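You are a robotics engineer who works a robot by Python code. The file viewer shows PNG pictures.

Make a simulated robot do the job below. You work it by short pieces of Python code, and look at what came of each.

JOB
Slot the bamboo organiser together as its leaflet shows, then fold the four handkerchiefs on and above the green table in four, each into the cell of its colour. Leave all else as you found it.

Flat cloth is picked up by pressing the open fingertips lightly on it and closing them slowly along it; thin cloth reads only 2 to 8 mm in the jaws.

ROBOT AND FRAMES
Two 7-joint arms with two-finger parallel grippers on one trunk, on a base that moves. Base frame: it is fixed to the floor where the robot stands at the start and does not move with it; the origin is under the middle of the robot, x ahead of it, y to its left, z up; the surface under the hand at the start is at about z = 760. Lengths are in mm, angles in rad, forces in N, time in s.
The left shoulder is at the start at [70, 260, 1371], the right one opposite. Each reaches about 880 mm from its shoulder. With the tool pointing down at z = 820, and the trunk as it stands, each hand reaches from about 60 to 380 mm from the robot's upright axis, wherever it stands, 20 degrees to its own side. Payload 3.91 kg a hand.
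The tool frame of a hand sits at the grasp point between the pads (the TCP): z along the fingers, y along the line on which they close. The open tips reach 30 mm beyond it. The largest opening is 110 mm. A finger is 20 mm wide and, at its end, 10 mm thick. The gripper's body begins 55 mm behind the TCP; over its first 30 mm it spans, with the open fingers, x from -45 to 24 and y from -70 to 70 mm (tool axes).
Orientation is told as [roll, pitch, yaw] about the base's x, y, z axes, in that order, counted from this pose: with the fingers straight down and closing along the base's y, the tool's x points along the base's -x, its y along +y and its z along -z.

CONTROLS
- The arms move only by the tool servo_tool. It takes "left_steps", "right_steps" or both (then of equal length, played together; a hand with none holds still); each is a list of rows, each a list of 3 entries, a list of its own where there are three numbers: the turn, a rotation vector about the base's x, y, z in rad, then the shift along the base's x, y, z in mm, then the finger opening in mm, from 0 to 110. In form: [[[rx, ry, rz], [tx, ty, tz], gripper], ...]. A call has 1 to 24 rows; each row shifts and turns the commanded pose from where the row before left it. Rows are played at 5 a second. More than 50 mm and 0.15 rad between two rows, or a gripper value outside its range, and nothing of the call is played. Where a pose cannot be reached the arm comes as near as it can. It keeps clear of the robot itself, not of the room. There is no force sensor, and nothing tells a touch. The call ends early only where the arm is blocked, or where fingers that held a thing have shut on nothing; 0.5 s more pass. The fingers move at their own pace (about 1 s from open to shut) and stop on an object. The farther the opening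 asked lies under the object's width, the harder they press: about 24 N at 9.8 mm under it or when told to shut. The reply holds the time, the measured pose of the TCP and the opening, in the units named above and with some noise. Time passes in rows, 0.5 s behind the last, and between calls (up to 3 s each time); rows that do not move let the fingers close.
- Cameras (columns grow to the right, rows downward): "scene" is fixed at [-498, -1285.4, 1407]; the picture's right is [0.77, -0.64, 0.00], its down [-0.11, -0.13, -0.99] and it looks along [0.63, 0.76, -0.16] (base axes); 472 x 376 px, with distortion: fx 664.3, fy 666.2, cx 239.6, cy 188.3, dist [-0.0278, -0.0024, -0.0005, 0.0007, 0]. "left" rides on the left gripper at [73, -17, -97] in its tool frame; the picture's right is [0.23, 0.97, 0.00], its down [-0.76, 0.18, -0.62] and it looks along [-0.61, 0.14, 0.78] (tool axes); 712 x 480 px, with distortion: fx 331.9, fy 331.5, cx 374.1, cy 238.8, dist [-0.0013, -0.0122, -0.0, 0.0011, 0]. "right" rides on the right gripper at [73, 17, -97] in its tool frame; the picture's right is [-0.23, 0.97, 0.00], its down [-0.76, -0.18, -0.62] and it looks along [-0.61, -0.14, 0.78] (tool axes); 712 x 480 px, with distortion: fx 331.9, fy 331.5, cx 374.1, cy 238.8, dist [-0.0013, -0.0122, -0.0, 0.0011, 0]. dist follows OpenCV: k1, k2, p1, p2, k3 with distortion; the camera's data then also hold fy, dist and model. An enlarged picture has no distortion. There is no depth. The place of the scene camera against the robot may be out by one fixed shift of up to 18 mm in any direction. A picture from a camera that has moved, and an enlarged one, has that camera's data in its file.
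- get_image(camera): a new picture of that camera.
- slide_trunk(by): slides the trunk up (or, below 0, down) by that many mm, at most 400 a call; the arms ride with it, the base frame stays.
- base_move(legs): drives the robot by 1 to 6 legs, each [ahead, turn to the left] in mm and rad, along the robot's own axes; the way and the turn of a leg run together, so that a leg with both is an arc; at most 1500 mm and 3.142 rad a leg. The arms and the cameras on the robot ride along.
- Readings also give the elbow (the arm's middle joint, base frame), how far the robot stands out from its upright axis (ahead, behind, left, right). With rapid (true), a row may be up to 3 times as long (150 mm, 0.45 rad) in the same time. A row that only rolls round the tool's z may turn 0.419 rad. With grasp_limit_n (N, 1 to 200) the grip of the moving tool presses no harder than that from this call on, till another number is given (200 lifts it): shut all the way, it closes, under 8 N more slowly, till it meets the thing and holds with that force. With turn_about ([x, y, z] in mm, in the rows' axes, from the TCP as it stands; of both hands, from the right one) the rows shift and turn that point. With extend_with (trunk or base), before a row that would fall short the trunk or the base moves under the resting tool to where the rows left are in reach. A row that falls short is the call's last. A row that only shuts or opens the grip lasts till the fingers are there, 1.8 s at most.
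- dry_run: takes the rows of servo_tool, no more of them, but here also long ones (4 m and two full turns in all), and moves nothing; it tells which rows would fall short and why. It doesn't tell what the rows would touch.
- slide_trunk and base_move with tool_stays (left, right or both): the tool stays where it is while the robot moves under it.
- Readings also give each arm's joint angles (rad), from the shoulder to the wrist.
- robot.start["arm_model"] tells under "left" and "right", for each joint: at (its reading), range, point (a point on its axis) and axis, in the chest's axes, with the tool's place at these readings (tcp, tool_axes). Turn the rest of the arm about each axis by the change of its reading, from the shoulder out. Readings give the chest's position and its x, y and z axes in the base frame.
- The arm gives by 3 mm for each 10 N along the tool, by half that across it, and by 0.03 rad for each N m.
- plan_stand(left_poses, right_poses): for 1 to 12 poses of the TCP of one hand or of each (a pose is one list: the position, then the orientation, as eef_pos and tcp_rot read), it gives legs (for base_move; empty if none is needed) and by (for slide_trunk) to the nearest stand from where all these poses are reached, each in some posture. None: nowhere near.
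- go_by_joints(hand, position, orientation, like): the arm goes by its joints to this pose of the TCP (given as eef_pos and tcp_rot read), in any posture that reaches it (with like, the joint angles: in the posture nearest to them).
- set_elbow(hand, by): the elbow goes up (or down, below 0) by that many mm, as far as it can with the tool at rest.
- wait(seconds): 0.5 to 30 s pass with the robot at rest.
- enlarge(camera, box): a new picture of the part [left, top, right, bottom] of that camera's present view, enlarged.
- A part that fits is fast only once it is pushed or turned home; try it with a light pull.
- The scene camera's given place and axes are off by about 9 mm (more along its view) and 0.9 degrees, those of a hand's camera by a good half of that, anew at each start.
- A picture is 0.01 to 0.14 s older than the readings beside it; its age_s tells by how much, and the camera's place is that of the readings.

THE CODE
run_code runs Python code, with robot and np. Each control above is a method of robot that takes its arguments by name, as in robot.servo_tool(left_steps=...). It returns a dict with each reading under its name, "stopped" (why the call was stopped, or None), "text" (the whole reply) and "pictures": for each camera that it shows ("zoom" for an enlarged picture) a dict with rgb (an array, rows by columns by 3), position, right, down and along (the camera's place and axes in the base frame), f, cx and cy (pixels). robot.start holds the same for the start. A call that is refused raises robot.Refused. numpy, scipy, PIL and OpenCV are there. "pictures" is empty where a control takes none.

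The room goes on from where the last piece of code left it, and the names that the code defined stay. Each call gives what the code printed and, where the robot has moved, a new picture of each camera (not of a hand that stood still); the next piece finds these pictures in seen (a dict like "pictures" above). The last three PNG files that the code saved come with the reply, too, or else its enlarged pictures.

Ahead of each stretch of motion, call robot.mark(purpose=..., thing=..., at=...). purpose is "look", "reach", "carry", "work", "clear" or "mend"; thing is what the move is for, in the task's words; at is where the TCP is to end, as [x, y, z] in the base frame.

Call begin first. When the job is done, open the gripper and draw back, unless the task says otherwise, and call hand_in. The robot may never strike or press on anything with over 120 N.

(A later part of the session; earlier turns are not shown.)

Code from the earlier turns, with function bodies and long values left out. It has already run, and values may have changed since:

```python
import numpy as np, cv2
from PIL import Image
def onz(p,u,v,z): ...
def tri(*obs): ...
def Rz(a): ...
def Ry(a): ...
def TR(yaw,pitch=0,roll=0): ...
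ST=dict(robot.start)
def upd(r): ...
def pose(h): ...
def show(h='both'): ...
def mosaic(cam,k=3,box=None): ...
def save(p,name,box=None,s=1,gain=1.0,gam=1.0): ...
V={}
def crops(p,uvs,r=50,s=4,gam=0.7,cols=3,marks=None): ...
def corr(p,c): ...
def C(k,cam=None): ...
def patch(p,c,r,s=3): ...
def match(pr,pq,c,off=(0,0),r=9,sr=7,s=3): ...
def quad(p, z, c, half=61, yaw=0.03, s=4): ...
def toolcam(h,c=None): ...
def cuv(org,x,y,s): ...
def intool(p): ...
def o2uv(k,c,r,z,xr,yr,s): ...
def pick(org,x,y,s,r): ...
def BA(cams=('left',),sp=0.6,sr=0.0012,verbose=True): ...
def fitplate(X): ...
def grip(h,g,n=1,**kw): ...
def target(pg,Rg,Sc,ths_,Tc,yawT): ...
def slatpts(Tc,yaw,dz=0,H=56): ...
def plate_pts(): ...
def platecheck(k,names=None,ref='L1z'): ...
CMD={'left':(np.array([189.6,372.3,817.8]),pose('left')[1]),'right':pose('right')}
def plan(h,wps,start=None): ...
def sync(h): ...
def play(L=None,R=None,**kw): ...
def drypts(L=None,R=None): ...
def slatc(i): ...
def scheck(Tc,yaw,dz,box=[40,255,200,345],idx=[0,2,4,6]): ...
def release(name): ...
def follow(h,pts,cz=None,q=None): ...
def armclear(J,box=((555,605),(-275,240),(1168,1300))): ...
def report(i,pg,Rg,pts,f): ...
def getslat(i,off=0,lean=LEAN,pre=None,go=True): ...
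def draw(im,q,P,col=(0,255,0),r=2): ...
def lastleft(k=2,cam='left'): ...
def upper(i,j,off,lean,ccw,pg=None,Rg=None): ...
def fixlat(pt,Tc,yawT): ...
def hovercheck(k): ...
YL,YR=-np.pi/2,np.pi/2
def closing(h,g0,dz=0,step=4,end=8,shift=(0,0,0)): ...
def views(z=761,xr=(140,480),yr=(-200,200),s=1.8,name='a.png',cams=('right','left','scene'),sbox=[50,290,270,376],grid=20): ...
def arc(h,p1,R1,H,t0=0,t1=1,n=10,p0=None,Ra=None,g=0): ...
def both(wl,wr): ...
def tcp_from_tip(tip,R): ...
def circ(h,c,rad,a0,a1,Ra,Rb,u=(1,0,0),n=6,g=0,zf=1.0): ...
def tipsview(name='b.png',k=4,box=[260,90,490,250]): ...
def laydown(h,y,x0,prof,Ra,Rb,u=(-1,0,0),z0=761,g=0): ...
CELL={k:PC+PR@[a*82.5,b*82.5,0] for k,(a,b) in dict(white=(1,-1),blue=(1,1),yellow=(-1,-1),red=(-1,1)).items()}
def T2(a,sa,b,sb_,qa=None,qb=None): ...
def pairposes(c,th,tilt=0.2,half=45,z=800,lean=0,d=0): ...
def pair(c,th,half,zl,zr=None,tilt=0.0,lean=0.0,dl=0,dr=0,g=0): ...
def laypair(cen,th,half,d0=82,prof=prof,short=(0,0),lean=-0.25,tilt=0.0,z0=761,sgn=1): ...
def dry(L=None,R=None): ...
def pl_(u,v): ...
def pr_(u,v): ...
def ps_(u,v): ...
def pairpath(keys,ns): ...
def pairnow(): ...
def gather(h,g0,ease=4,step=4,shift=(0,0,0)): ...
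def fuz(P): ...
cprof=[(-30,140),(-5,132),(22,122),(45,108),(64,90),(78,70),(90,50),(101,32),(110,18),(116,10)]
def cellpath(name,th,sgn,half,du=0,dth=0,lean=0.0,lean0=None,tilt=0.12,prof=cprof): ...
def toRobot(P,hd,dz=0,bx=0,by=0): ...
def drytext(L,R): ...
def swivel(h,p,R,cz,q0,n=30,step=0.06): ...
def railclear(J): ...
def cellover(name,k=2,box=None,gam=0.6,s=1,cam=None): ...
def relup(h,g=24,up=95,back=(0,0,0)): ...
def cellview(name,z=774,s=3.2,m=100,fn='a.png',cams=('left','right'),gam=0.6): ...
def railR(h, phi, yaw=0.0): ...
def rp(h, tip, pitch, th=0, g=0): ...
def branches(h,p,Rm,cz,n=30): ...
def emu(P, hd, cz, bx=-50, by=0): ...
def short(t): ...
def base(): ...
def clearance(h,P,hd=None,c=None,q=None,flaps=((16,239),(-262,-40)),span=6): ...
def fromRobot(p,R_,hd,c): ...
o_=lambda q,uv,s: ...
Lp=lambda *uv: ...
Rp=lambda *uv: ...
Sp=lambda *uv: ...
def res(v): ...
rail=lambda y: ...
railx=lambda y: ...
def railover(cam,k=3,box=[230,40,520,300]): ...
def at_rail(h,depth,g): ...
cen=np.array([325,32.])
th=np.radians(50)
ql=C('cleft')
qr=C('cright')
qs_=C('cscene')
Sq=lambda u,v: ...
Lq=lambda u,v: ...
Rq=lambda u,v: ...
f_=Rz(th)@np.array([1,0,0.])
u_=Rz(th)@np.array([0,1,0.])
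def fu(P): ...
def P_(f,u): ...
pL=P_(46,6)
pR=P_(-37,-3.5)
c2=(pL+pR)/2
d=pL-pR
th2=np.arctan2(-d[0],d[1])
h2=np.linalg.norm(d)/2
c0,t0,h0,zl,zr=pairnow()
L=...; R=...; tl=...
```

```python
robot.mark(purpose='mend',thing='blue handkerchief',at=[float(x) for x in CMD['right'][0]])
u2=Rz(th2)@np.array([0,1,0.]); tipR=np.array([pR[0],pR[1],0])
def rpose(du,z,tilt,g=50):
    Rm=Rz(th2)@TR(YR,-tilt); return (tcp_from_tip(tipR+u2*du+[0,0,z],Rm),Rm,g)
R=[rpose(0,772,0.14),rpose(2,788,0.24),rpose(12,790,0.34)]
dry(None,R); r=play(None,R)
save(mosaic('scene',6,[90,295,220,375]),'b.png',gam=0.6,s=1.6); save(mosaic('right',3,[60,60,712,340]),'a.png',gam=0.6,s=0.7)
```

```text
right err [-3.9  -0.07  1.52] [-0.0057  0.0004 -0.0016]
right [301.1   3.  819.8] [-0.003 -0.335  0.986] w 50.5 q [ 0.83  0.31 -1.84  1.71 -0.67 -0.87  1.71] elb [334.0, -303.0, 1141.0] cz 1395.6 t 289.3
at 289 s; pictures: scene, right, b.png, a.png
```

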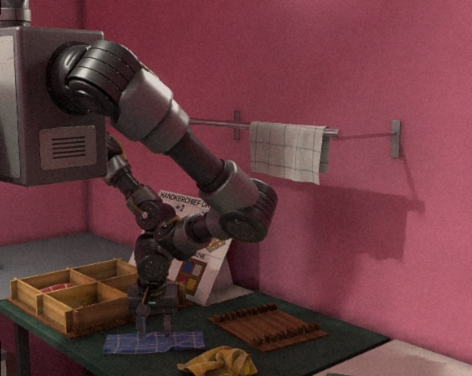

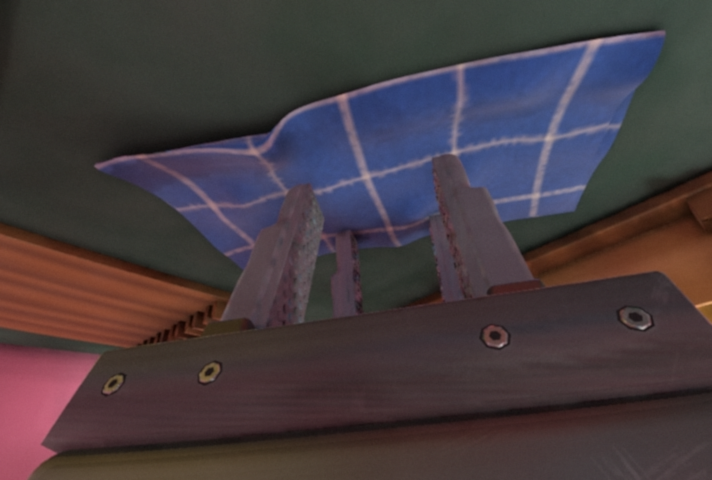

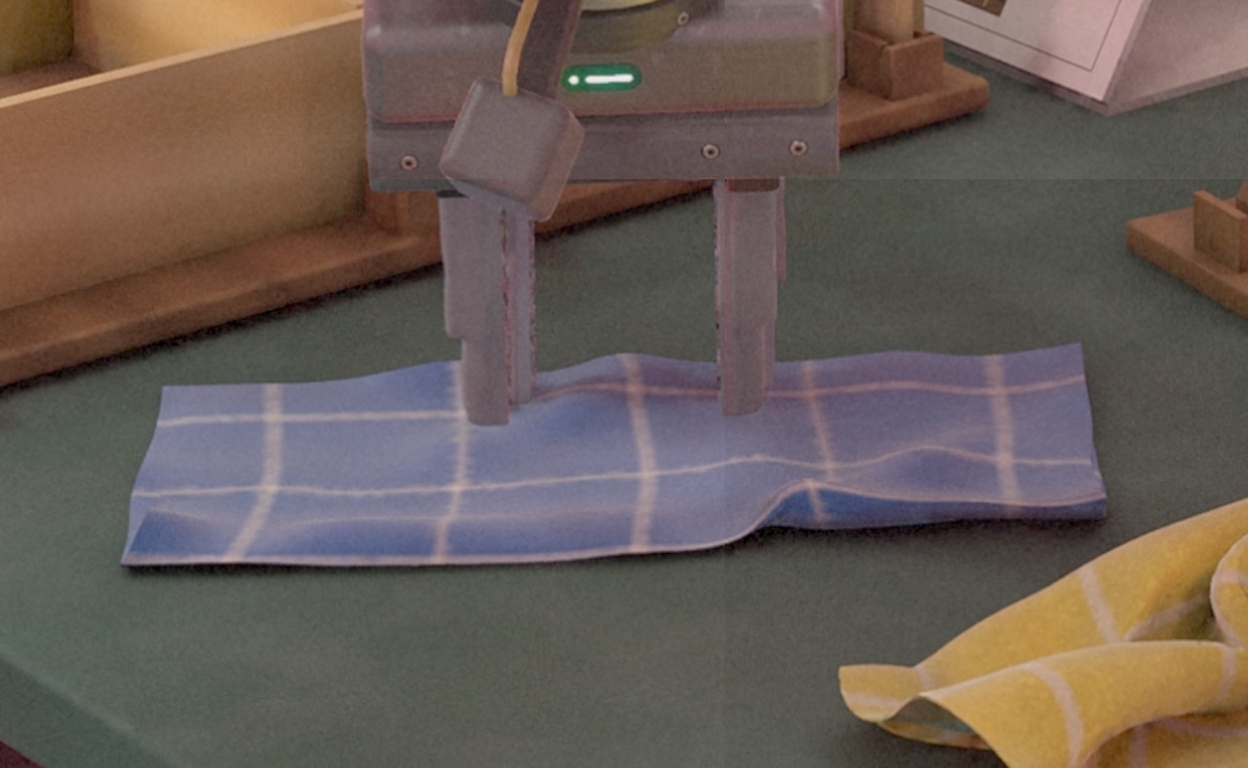

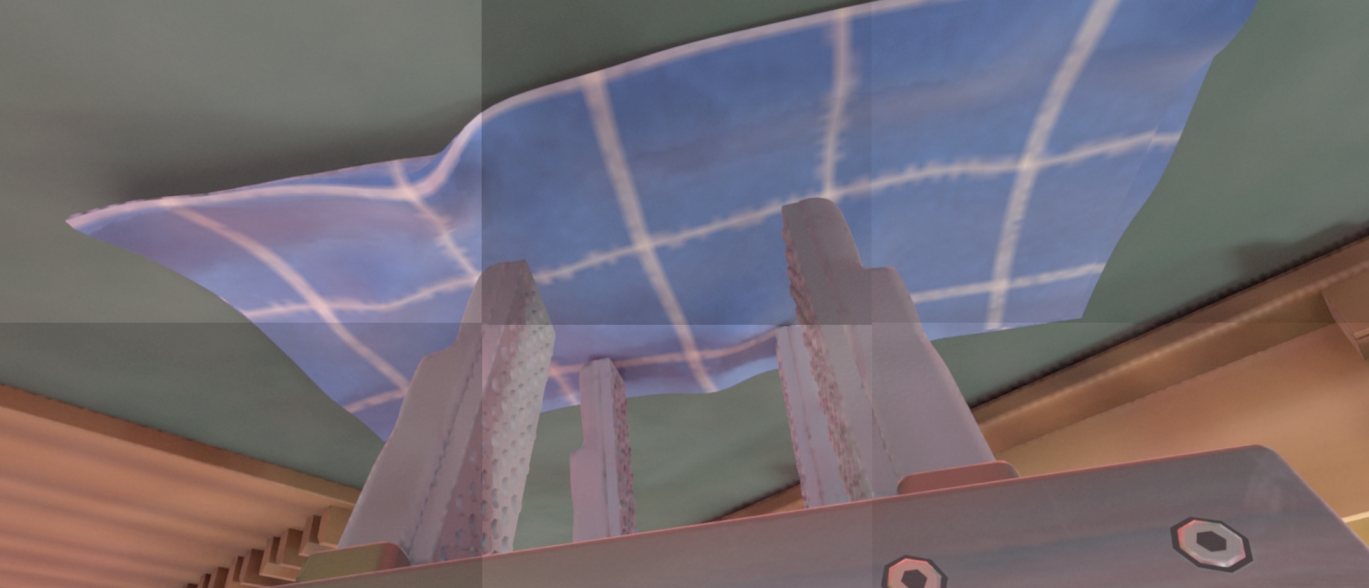

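```python
V['t']=mosaic('right',3,[60,60,712,340]); q=C('t')
for n,uv in [('c125',(595,78)),('50x125',(643,243)),('100x125',(697,357)),('c75',(843,12)),('50x75',(830,193)),('kink',(478,118))]:
    print(n,fu(onz(q,uv[0]/0.7,uv[1]/0.7,762)))
for h in ('left','right'):
    p,Rm=pose(h); print(h,fu(p+30*Rm[:,2]))
```

```text
c125 [-54.3  -8.7 762. ]
50x125 [ -6.4  -4.9 762. ]
100x125 [ 48.3   5.9 762. ]
c75 [-61.   39.3 762. ]
50x75 [-15.8  41.6 762. ]
kink [-48.7 -34.1 762. ]
left [ 47.    6.2 762.8]
right [-27.8   0.7 791.5]
at 289 s; pictures: 1750_zoom.png, 1751_zoom.png, 1752_zoom.png
```

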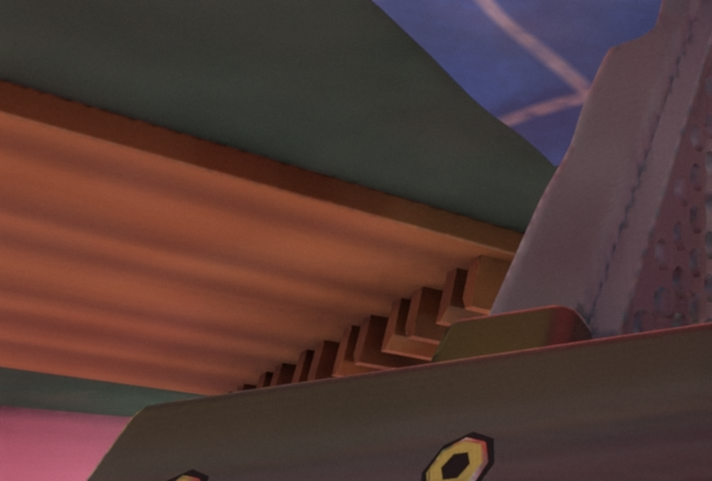

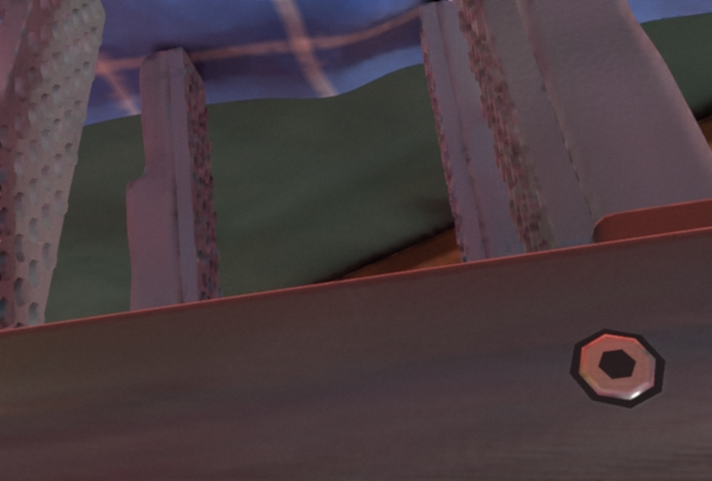

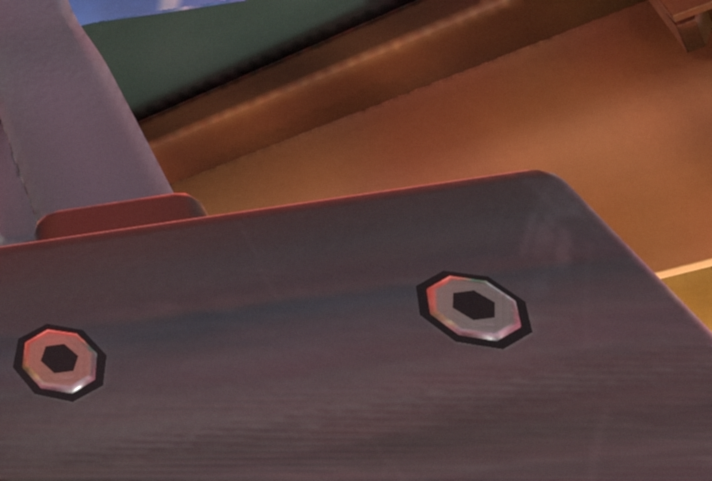

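```python
sync('right'); CMD['right']=(CMD['right'][0]-[0,0,1.0],CMD['right'][1])
pR=P_(-34,-7); tipR=np.array([pR[0],pR[1],0])
R=[rpose(11,772,0.32,43),rpose(9,765.5,0.28,42),rpose(4,764,0.23,42),rpose(0,762,0.19,42),rpose(0,756.3,0.19,42)]
dry(None,R); r=play(None,R)
save(mosaic('scene',6,[90,295,220,375]),'c.png',gam=0.6,s=1.2)
robot.mark(purpose='work',thing='blue handkerchief',at=[float(x) for x in CMD['left'][0]])
gl=gather('left',50); gr=gather('right',42,step=3.4); print(len(gl),len(gr))
r=play(gl,gr)
save(mosaic('scene',6,[90,295,220,375]),'b.png',gam=0.6,s=1.6); tipsview('a.png',3,[150,60,600,330])
```

```text
right err [0.32 1.67 6.94] [ 0.0086 -0.0033 -0.0002]
right [305.7  -1.6 792.7] [ 0.002 -0.199  0.986] w 40.9 q [ 0.83  0.23 -1.82  1.54 -0.84 -0.76  1.78] elb [334.0, -273.0, 1137.0] cz 1395.9 t 291.2
12 12
left err [-0.05 -0.29  3.52] [ 0.0041  0.0008 -0.0074]
left [351.9  73.8 792.8] [-0.003 -0.117 -2.162] w 5.0 q [ 1.09 -0.03 -2.16  1.2  -0.82 -0.15  0.54] elb [313.0, 269.0, 1207.0] cz 1395.5 t 295.9
right err [0.62 1.17 3.04] [0.006  0.0019 0.0023]
right [306.   -2.1 792.8] [ 0.005 -0.194  0.988] w 1.9 q [ 0.83  0.23 -1.81  1.54 -0.85 -0.76  1.78] elb [334.1, -273.0, 1136.0] cz 1395.5 t 295.9
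at 296 s; pictures: scene, right, left, c.png, b.png
```

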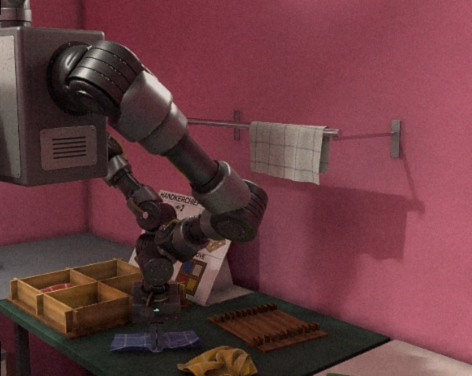

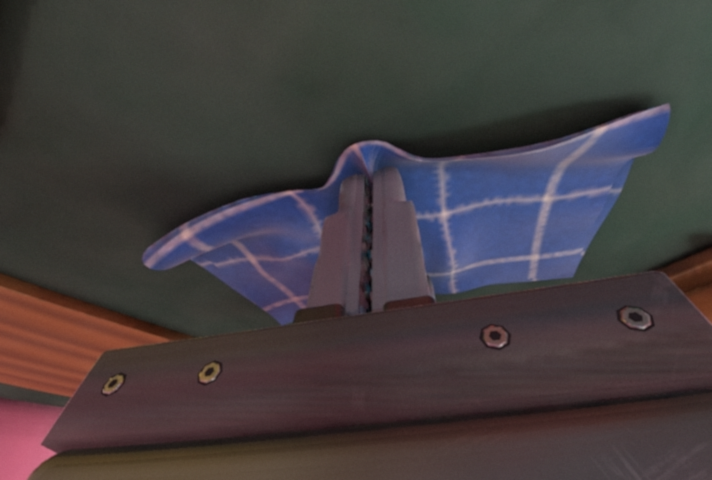

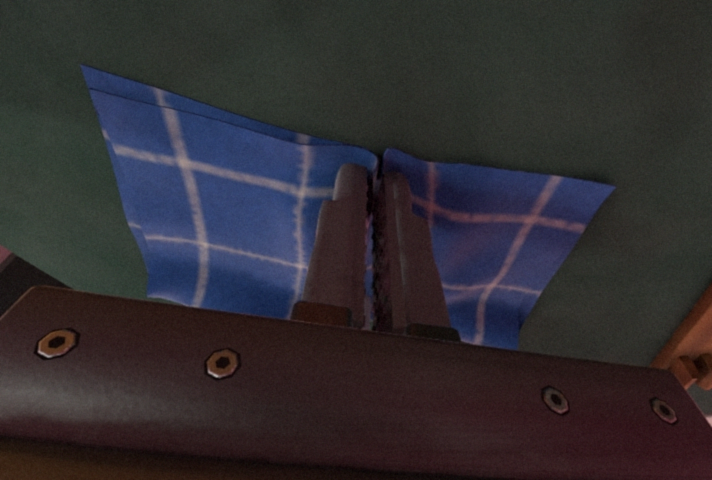

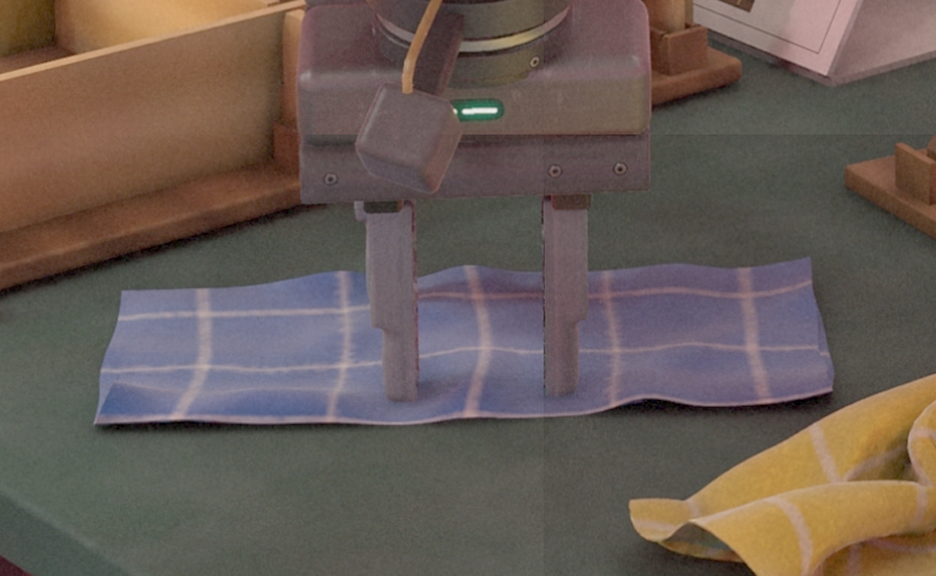

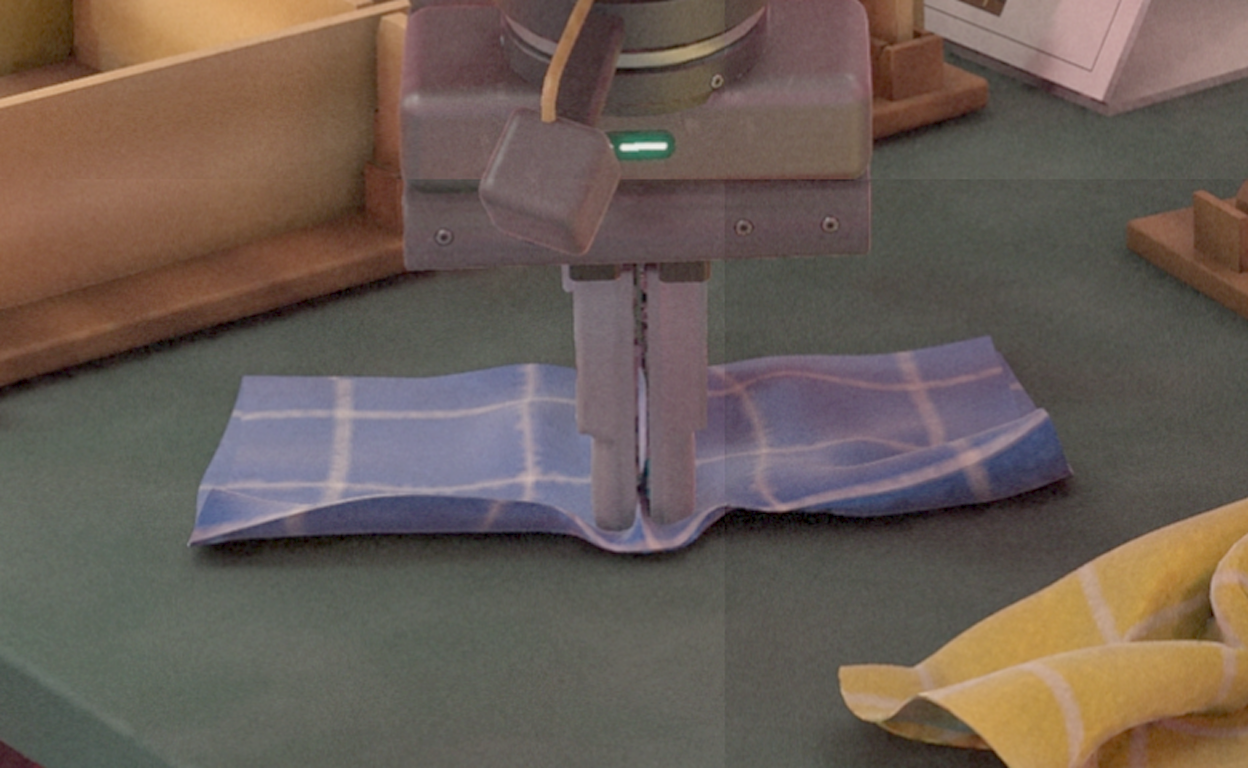

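```python
save(mosaic('right',6,[300,120,440,260]),'a.png',gam=0.55,s=1.2); save(mosaic('left',6,[310,120,450,330]),'b.png',gam=0.5,s=0.9)
```

```text
at 296 s; pictures: a.png, b.png
```

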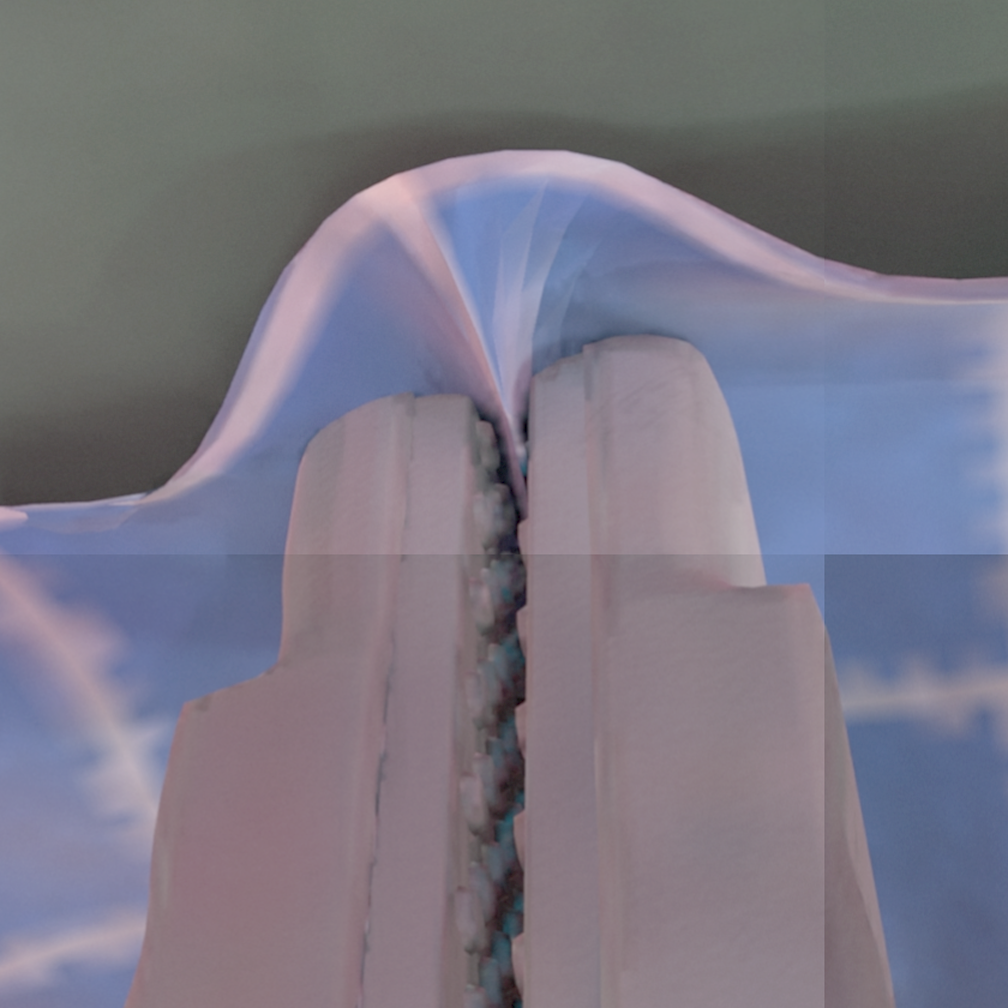

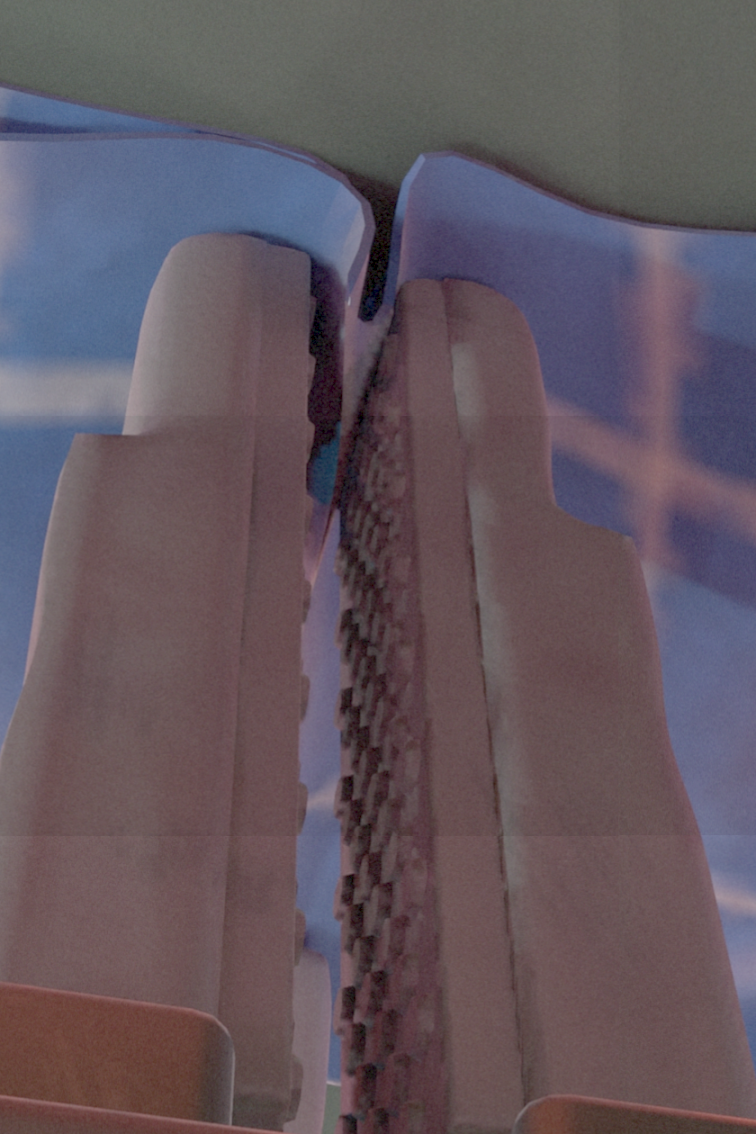

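```python
dz=[12,28,50,75,100,125,140]
L=[(CMD['left'][0]+[0,0,d],CMD['left'][1],0) for d in dz]; R=[(CMD['right'][0]+[0,0,d-min(d,28)*0.2]-u2*min(d,50)*0.03,CMD['right'][1],0) for d in dz]
dry(L,R); robot.mark(purpose='work',thing='blue handkerchief',at=[float(x) for x in L[-1][0]]); r=play(L,R)
V['s']=mosaic('scene',6,[110,260,220,375]); save(V['s'],'b.png',gam=0.6,s=1.5); tipsview('a.png',3,[200,20,560,300])
```

```text
left err [-0.25  0.31 -0.28] [0.0016 0.0025 0.0006]
left [351.7  74.4 929. ] [-0.003 -0.12  -2.154] w 2.8 q [ 1.35  0.06 -2.02  1.63 -1.03 -0.17  0.82] elb [347.0, 308.0, 1299.0] cz 1396.5 t 297.9
right err [1.64 0.02 0.74] [ 0.0053 -0.0011  0.0018]
right [306.2  -4.5 924.9] [ 0.002 -0.195  0.988] w 1.9 q [ 1.14  0.19 -1.87  1.95 -1.23 -0.68  2.41] elb [399.0, -250.0, 1231.0] cz 1396.5 t 297.9
at 300 s; pictures: scene, right, left, b.png, a.png
```

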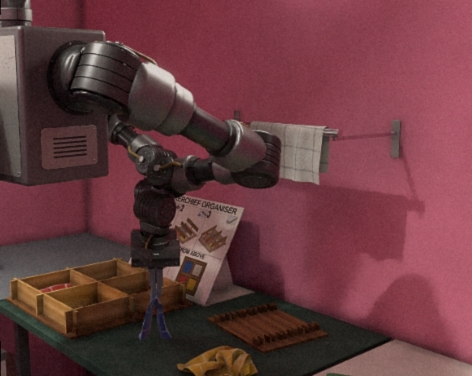

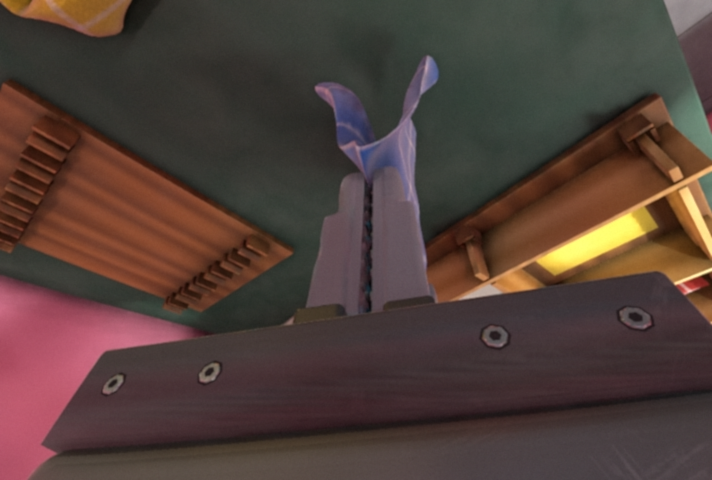

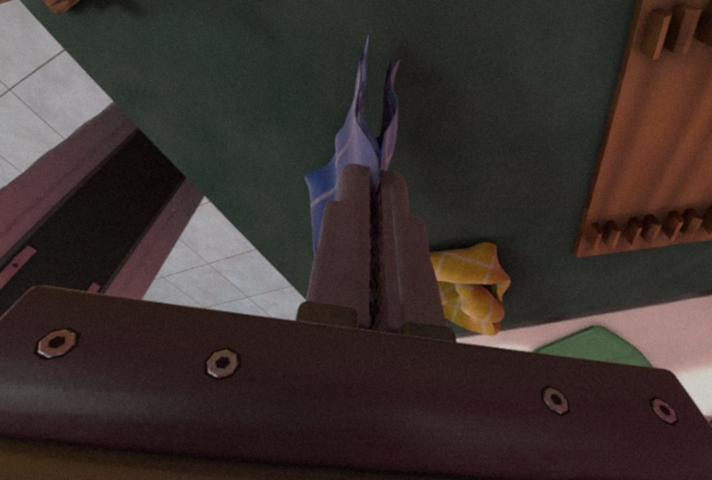

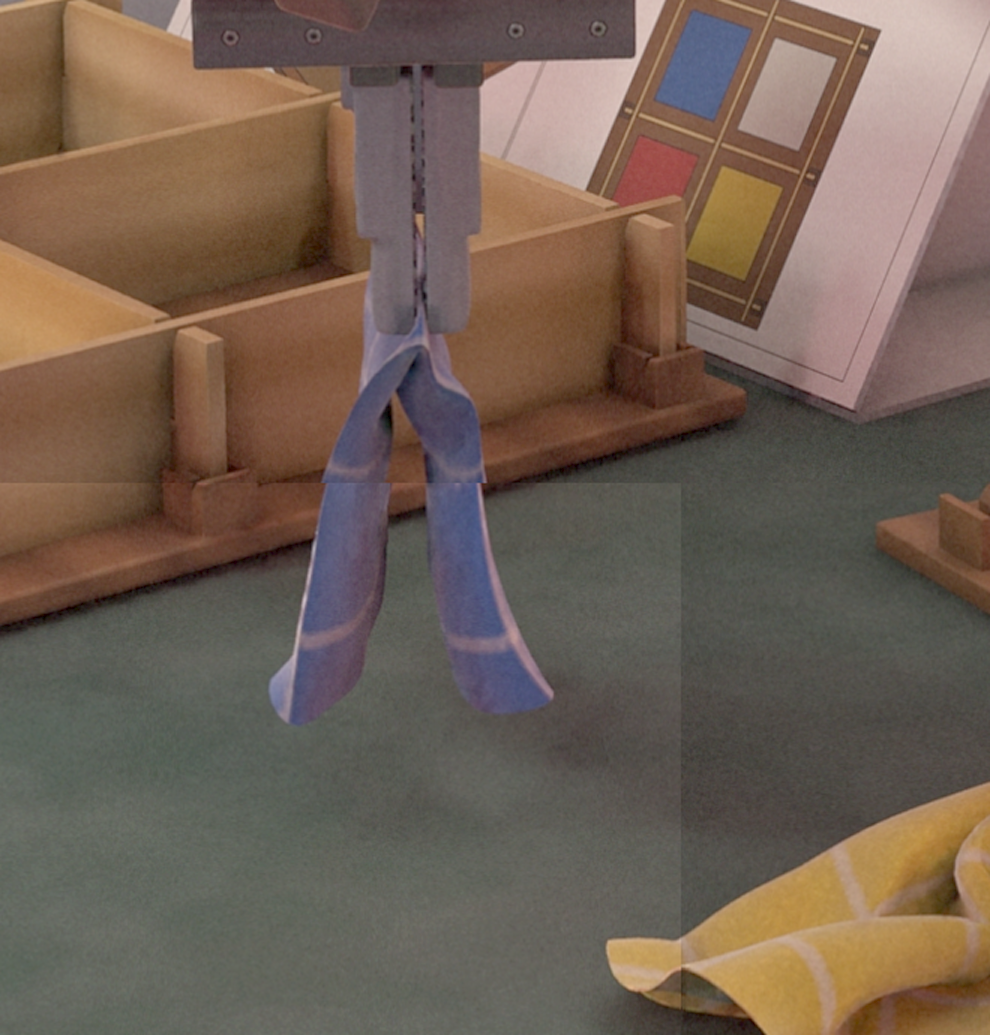

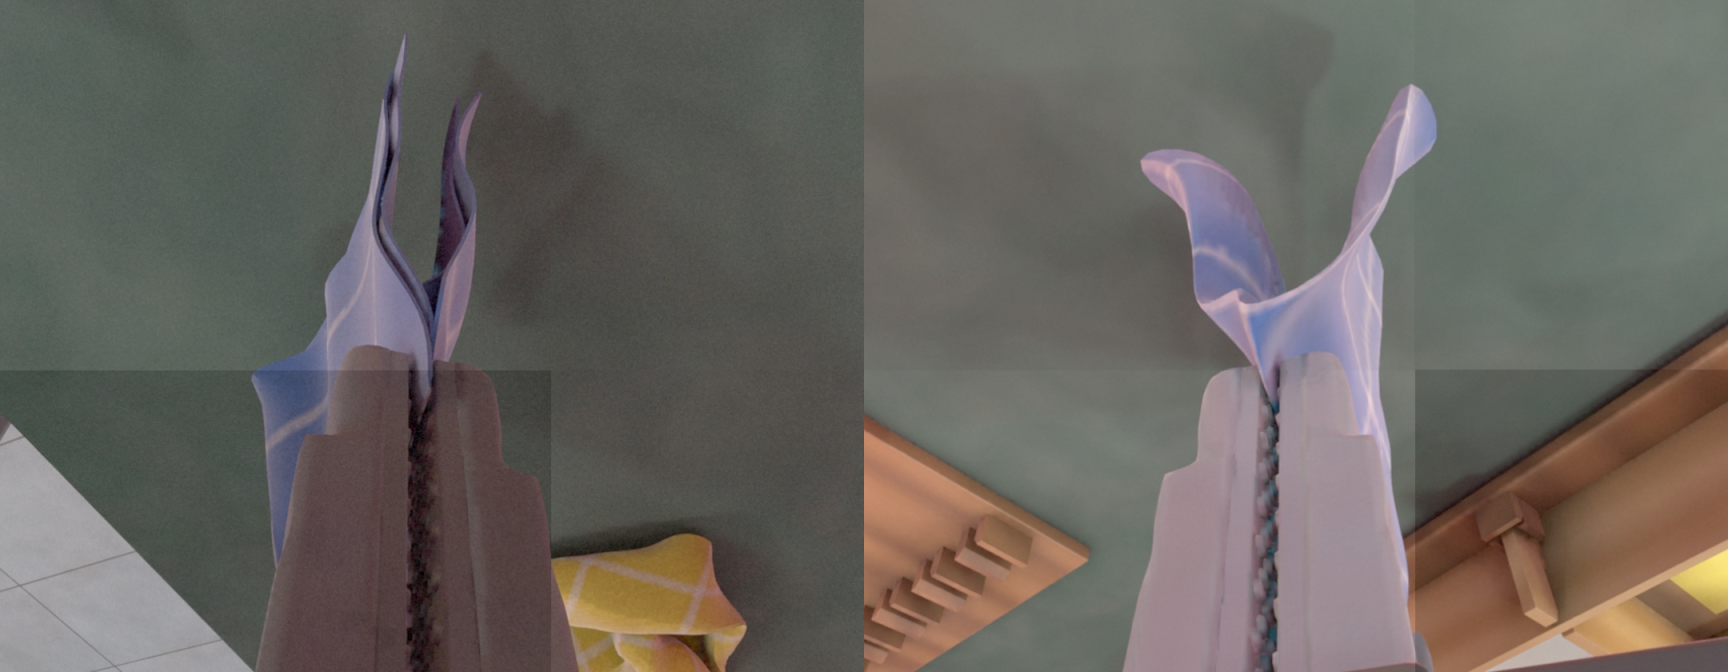

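```python
def pairfull():
    (pl,Rl),(pr,Rr)=CMD['left'],CMD['right']; c,t,h,zl,zr=pairnow(); F=Rz(t)
    ref=np.array([c[0],c[1],zl]); return [(F.T@(p+30*R_[:,2]-ref),F.T@R_) for p,R_ in ((pl,Rl),(pr,Rr))]
HOLD=pairfull(); print(HOLD[0][0],HOLD[1][0],np.degrees(pairnow()[1]))
def held(c,th,z,lean=0,g=0):
    F=Rz(th)@Ry(lean); ref=np.array([c[0],c[1],z]); return [(tcp_from_tip(ref+F@t,F@R_),F@R_,g) for t,R_ in HOLD]
def cellpath2(name,th,sgn,du=0,dth=0,lean=0.0,lean0=None,prof=cprof):
    f=Rz(th)@np.array([1,0,0.]); u=Rz(th)@np.array([0,1,0.]); L=[];R=[]; lean0=lean if lean0 is None else lean0
    for i,(d,h) in enumerate(prof):
        c=CELL[name]+f*sgn*(79.5-d)+u*du; le=lean0+(lean-lean0)*i/(len(prof)-1)
        l,r_=held(c,th+dth,770+h,-sgn*le); L.append(l);R.append(r_)
    return L,R
bprof=[(-22,128),(0,122),(22,113),(43,100),(60,84),(74,66),(86,48),(97,31),(106,20),(112,13)]
L,R=cellpath2('blue',0.035,1,lean=0.28,lean0=0.25,prof=bprof)
H,cc=base()
for hd in (32,38,44):
  for Ld in (60,100,140):
    h_=np.radians(hd); b=cc[:2]+Ld*np.array([np.cos(h_),np.sin(h_)]); res=[]
    for cz in (1260,1200,1150):
        cl,cr=held(b+Rz(h_)[:2,:2]@[420,0],0.035,945,-0.1); idx=[0,4,9]
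        t=drytext(emu([cl]+[L[i] for i in idx],h_,cz,*b),emu([cr]+[R[i] for i in idx],h_,cz,*b)); res.append((cz,short(t)[:38]))
    print(hd,Ld,np.round(b),res)
```

```text
[ 0.   41.27  0.  ] [ -0.   -41.27  -4.8 ] -30.819164485904132
32 60 [ 2. 25.] [(1260, 'OK'), (1200, 'OK'), (1150, 'OK')]
32 100 [36. 46.] [(1260, 'OK'), (1200, 'OK'), (1150, 'OK')]
32 140 [70. 67.] [(1260, 'OK'), (1200, 'OK'), (1150, 'OK')]
38 60 [-2. 30.] [(1260, 'OK'), (1200, 'OK'), (1150, 'OK')]
38 100 [30. 55.] [(1260, 'OK'), (1200, 'OK'), (1150, 'OK')]
38 140 [61. 79.] [(1260, 'OK'), (1200, 'OK'), (1150, 'OK')]
44 60 [-6. 35.] [(1260, 'left: row 2 (row 2: joint 3 at its end'), (1200, 'OK'), (1150, 'OK')]
44 100 [23. 63.] [(1260, 'OK'), (1200, 'OK'), (1150, 'OK')]
44 140 [52. 91.] [(1260, 'OK'), (1200, 'OK'), (1150, 'OK')]
at 300 s; pictures: scene
```

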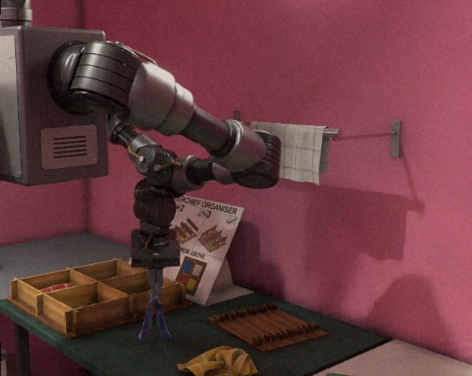

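```python
for hd in (26,30,34,38):
    h_=np.radians(hd); b=cc[:2]; res=[]
    for cz in (1300,1260,1220,1180):
        cl,cr=held(b+Rz(h_)[:2,:2]@[420,0],0.035,945,-0.1); idx=[0,2,4,6,9]
        t=drytext(emu([cl]+[L[i] for i in idx],h_,cz,*b),emu([cr]+[R[i] for i in idx],h_,cz,*b)); res.append((cz,short(t)[:38]))
    print(hd,res)
```

```text
26 [(1300, 'right: row 2, 3, 4, 5, 6 (row 2: joint'), (1260, 'right: row 2, 3, 4, 5, 6 (row 2: joint'), (1220, 'right: row 2, 3, 4, 5, 6 (row 2: joint'), (1180, 'right: row 2, 3, 4, 5, 6 (row 2: joint')]
30 [(1300, 'left: row 2 (row 2: joint 3 at its end'), (1260, 'right: row 2, 3, 4, 5, 6 (row 2: joint'), (1220, 'right: row 2, 3, 4, 5, 6 (row 2: joint'), (1180, 'right: row 2, 3, 4, 5, 6 (row 2: joint')]
34 [(1300, 'left: row 2 (row 2: joint 3 at its end'), (1260, 'left: row 2 (row 2: joint 3 at its end'), (1220, 'left: row 2 (row 2: joint 3 at its end'), (1180, 'left: row 2 (row 2: joint 3 at its end')]
38 [(1300, 'left: row 2, 3 (row 2: joint 3 at its '), (1260, 'left: row 2 (row 2: joint 3 at its end'), (1220, 'left: row 2 (row 2: joint 3 at its end'), (1180, 'left: row 2 (row 2: joint 3 at its end')]
at 300 s; pictures: scene
```

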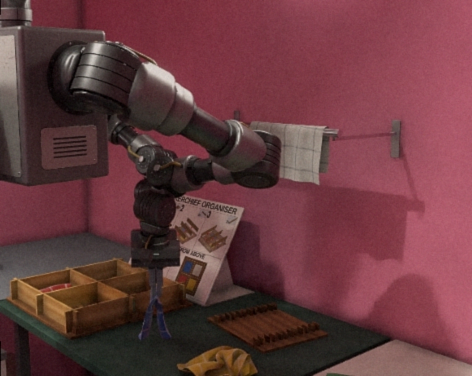

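```python
bprof=[(-37,130),(-14,124),(10,117),(32,107),(50,94),(64,79),(76,63),(87,46),(97,31),(106,20),(112,13)]
L,R=cellpath2('blue',0.035,1,lean=0.28,lean0=0.25,prof=bprof)
HDb=np.radians(36); Ld=100; czb=1190; b=cc[:2]+Ld*np.array([np.cos(HDb),np.sin(HDb)])
c0,t0,h0,zl,zr=pairnow(); crel=np.array([425,20.])
cl0,cr0=held(cc[:2]+Rz(H)[:2,:2]@crel,0.035-(HDb-H),950,-0.1)
cl,cr=held(b+Rz(HDb)[:2,:2]@crel,0.035,950,-0.1); print(cl0[0],cr0[0],cl[0],cr[0])
hov=held(CELL['blue'][:2]+[100,3],0.035,945,-0.25)
print(drytext(emu([cl,hov[0]]+L,HDb,czb,*b),emu([cr,hov[1]]+R,HDb,czb,*b)))
print('low at start heading',clearance('right',[cr0],H,[cc[0],cc[1],czb],flaps=((-262,-40),),span=3))
for hh in (15,25,36):
    x=held(cc[:2]+Rz(np.radians(hh))[:2,:2]@crel,0.035-(HDb-np.radians(hh)),950,-0.1)[1]
    print(hh,clearance('right',[x],np.radians(hh),[cc[0],cc[1],czb],flaps=((-262,-40),),span=3))
print(clearance('right',[cr,hov[1]]+R[::3],HDb,[b[0],b[1],czb],flaps=((-262,-40),),span=3))
```

```text
[385.85 114.78 979.65] [345.88  32.15 974.51] [359.5  362.8  979.65] [362.8  271.07 974.51]
every row is in reach
low at start heading [(171, [390.0, -179.0, 1357.0])]
15 [(151, [407.0, -125.0, 1357.0])]
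25 [(134, [421.0, -44.0, 1357.0])]
36 [(132, [419.0, 46.0, 1357.0])]
[(53, [500.0, 105.0, 1357.0]), (65, [495.0, 145.0, 1295.0]), (72, [506.0, 147.0, 1252.0]), (91, [488.0, 166.0, 1245.0]), (121, [473.0, 183.0, 1206.0]), (154, [458.0, 193.0, 1161.0])]
at 300 s; pictures: scene
```

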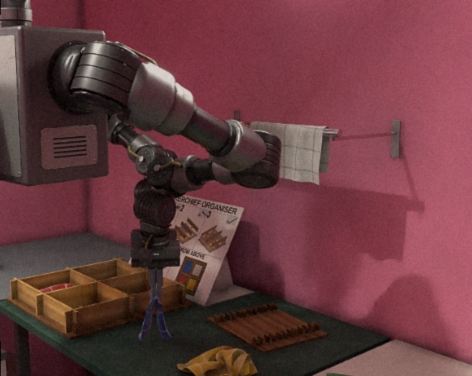

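```python
out=[]
for b in ((-40,90),(-20,90),(-40,130),(-15,130),(10,130),(-10,170)):
  for hd in (18,24,30):
    h_=np.radians(hd); res=[]
    for cz in (1396,1340,1280):
        cl,cr=held(np.array(b)+Rz(h_)[:2,:2]@[410,20],0.035,950,-0.1); idx=[0,3,6,10]
        t=drytext(emu([cl,hov[0]]+[L[i] for i in idx],h_,cz,*b),emu([cr,hov[1]]+[R[i] for i in idx],h_,cz,*b))
        s=short(t)[:22]
        if s=='OK': s+=' %d'%min(x[0] for x in clearance('right',[cr,hov[1],R[0],R[4]],h_,[b[0],b[1],cz],flaps=((-262,-40),),span=3))
        res.append((cz,s))
    print(b,hd,res)
```

```text
(-40, 90) 18 [(1396, 'right: row 2, 3, 4, 5,'), (1340, 'right: row 2, 3, 4, 5,'), (1280, 'right: row 2, 3, 4, 5,')]
(-40, 90) 24 [(1396, 'right: row 3, 4, 6 (ro'), (1340, 'right: row 3, 6 (row 3'), (1280, 'OK 102')]
(-40, 90) 30 [(1396, 'left: row 3 (row 3: jo'), (1340, 'OK 103'), (1280, 'OK 104')]
(-20, 90) 18 [(1396, 'right: row 2, 3, 4, 5,'), (1340, 'right: row 2, 3, 4, 5,'), (1280, 'right: row 2, 3, 4, 5,')]
(-20, 90) 24 [(1396, 'right: row 3, 4, 5, 6 '), (1340, 'OK 82'), (1280, 'OK 83')]
(-20, 90) 30 [(1396, 'OK 89'), (1340, 'OK 83'), (1280, 'OK 85')]
(-40, 130) 18 [(1396, 'right: row 3, 6 (row 3'), (1340, 'OK 108'), (1280, 'OK 107')]
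(-40, 130) 24 [(1396, 'OK 107'), (1340, 'OK 101'), (1280, 'OK 101')]
(-40, 130) 30 [(1396, 'OK 94'), (1340, 'OK 96'), (1280, 'OK 98')]
(-15, 130) 18 [(1396, 'right: row 3, 6 (row 3'), (1340, 'OK 83'), (1280, 'OK 83')]
(-15, 130) 24 [(1396, 'OK 84'), (1340, 'OK 76'), (1280, 'OK 77')]
(-15, 130) 30 [(1396, 'OK 83'), (1340, 'OK 77'), (1280, 'OK 76')]
(10, 130) 18 [(1396, 'right: row 3, 6 (row 3'), (1340, 'right: row 6 (row 6: t'), (1280, 'OK 58')]
(10, 130) 24 [(1396, 'OK 59'), (1340, 'OK 51'), (1280, 'OK 53')]
(10, 130) 30 [(1396, 'OK 58'), (1340, 'OK 52'), (1280, 'OK 54')]
(-10, 170) 18 [(1396, 'OK 87'), (1340, 'OK 77'), (1280, 'OK 77')]
(-10, 170) 24 [(1396, 'OK 78'), (1340, 'OK 70'), (1280, 'OK 71')]
(-10, 170) 30 [(1396, 'OK 67'), (1340, 'OK 56'), (1280, 'OK 51')]
at 300 s; pictures: scene
```

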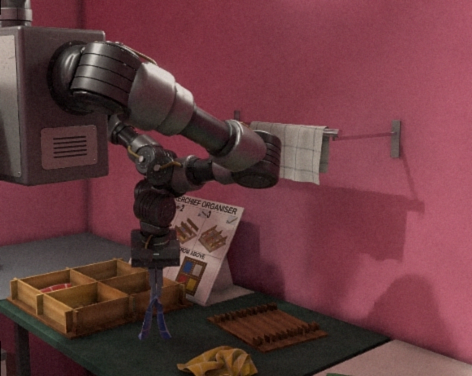

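```python
b=(-45,130)
yl,yr=-58,-245
for hd in (-18,-25,-32):
    for gam in (0.4,0.6,0.8,1.0):
        L_=[];R_=[]
        for k,(x,z,ga) in enumerate([(380,1000,0),(420,1320,gam*0.5),(None,1275,gam),(None,1345,gam),(400,1250,gam*0.5)]):
            for h,y,P in (('left',yl,L_),('right',yr,R_)):
                yy=y if x is None else y+110
                P.append(rp(h,(railx(y) if x is None else x,yy,z),ga,0.03))
        print('white rail',hd,gam,short(drytext(emu(L_,np.radians(hd),1396,*b),emu(R_,np.radians(hd),1396,*b))))
for name,hds in (('white',(10,18,26)),('yellow',(15,25,35))):
  for sgn,lean in ((1,0.25),(-1,-0.04)):
    L_,R_=cellpath(name,0.035,sgn,43,lean=lean,lean0=lean)
    print(name,sgn,[(hd,short(drytext(emu([L_[i] for i in (0,4,9)],np.radians(hd),1396,*b),emu([R_[i] for i in (0,4,9)],np.radians(hd),1396,*b)))[:30]) for hd in hds])
```

```text
white rail -18 0.4 OK
white rail -18 0.6 OK
white rail -18 0.8 OK
white rail -18 1.0 OK
white rail -25 0.4 OK
white rail -25 0.6 OK
white rail -25 0.8 OK
white rail -25 1.0 OK
white rail -32 0.4 OK
white rail -32 0.6 OK
white rail -32 0.8 OK
white rail -32 1.0 OK
white 1 [(10, 'OK'), (18, 'OK'), (26, 'OK')]
white -1 [(10, 'OK'), (18, 'OK'), (26, 'left: row 3 (row 3: the arm wo')]
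yellow 1 [(15, 'OK'), (25, 'OK'), (35, 'OK')]
yellow -1 [(15, 'OK'), (25, 'OK'), (35, 'OK')]
at 300 s; pictures: scene
```

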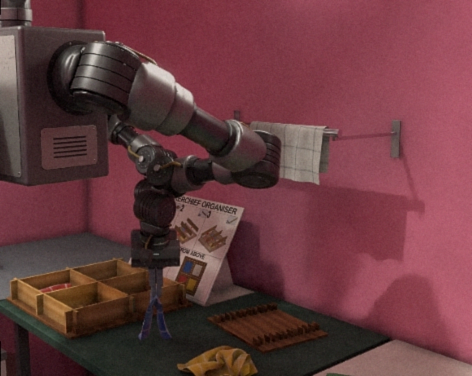

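```python
H,cc=base(); HDb=np.radians(25)
cl0,cr0=held(cc[:2]+Rz(H)[:2,:2]@[405,10],0.035-(HDb-H)-0.05,952,-0.1)
La=plan('left',[dict(p=cl0[0],R=cl0[1],n=3)]); Ra=plan('right',[dict(p=cr0[0],R=cr0[1],n=3)]); dry(La,Ra)
robot.mark(purpose='carry',thing='blue handkerchief',at=[float(x) for x in L[-1][0]])
r=play(La,Ra)
e=np.array(ST['right_elbow']); print('elbow radius',np.hypot(*(e[:2]-cc[:2])))
assert np.hypot(*(e[:2]-cc[:2]))<535
dv=np.array([-45,130])-cc[:2]; a=np.arctan2(dv[1],dv[0])
r=upd(robot.base_move(legs=[[0,float(a-H)],[float(np.linalg.norm(dv)),0],[0,float(HDb-a)]])); print(r['stopped'],base()); sync('left');sync('right'); show()
```

```text
left err [-0.2   0.05 -0.15] [-0.003   0.0039 -0.005 ]
left [361.2 104.1 981.5] [ 0.098 -0.119 -1.943] w 2.8 q [ 1.43  0.2  -1.95  1.86 -1.06 -0.28  1.09] elb [344.0, 361.0, 1330.0] cz 1395.8 t 301.2
right err [1.17 0.41 0.39] [0.0047 0.0065 0.001 ]
right [334.7  17.  976.9] [-0.094 -0.196  1.234] w 1.9 q [ 1.37  0.09 -1.95  1.99 -1.2  -0.55  2.34] elb [423.0, -209.0, 1308.0] cz 1395.8 t 301.2
elbow radius 513.6182434454602
None (np.float64(0.4408378774563223), array([ -46.7,  125.1, 1395.9]))
left [313.3 351.8 981.9] [ 0.103 -0.119 -1.642] w 2.8 q [ 1.43  0.21 -1.95  1.86 -1.06 -0.29  1.09] elb [220.0, 592.0, 1330.0] cz 1395.9 t 309.1
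right [313.7 260.5 976.9] [-0.094 -0.195  1.532] w 1.9 q [ 1.36  0.1  -1.95  1.99 -1.2  -0.55  2.33] elb [465.0, 70.0, 1307.0] cz 1395.9 t 309.1
at 309 s; pictures: scene, right, left
```

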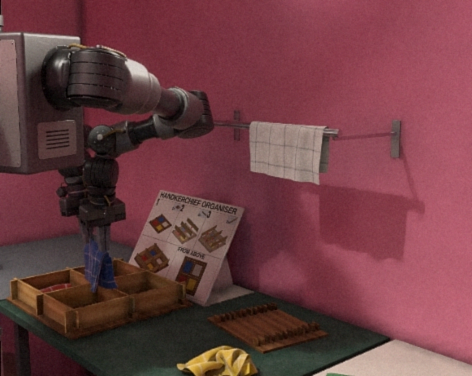

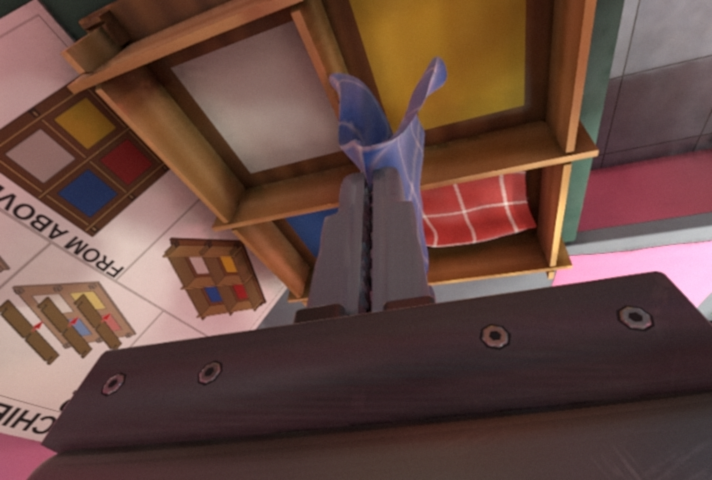

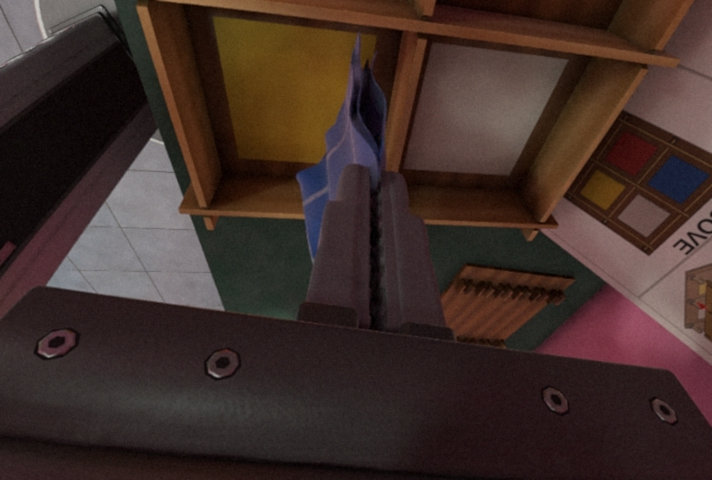

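```python
Image.fromarray(cellover('l',2,[130,0,712,330],cam='left')).save('a.png'); Image.fromarray(cellover('r',2,[0,0,620,330],cam='right')).save('b.png')
V['s']=mosaic('scene',5,[40,180,250,340]); save(V['s'],'c.png',gam=0.6,s=1.2)
```

```text
at 310 s; pictures: a.png, b.png, c.png
```

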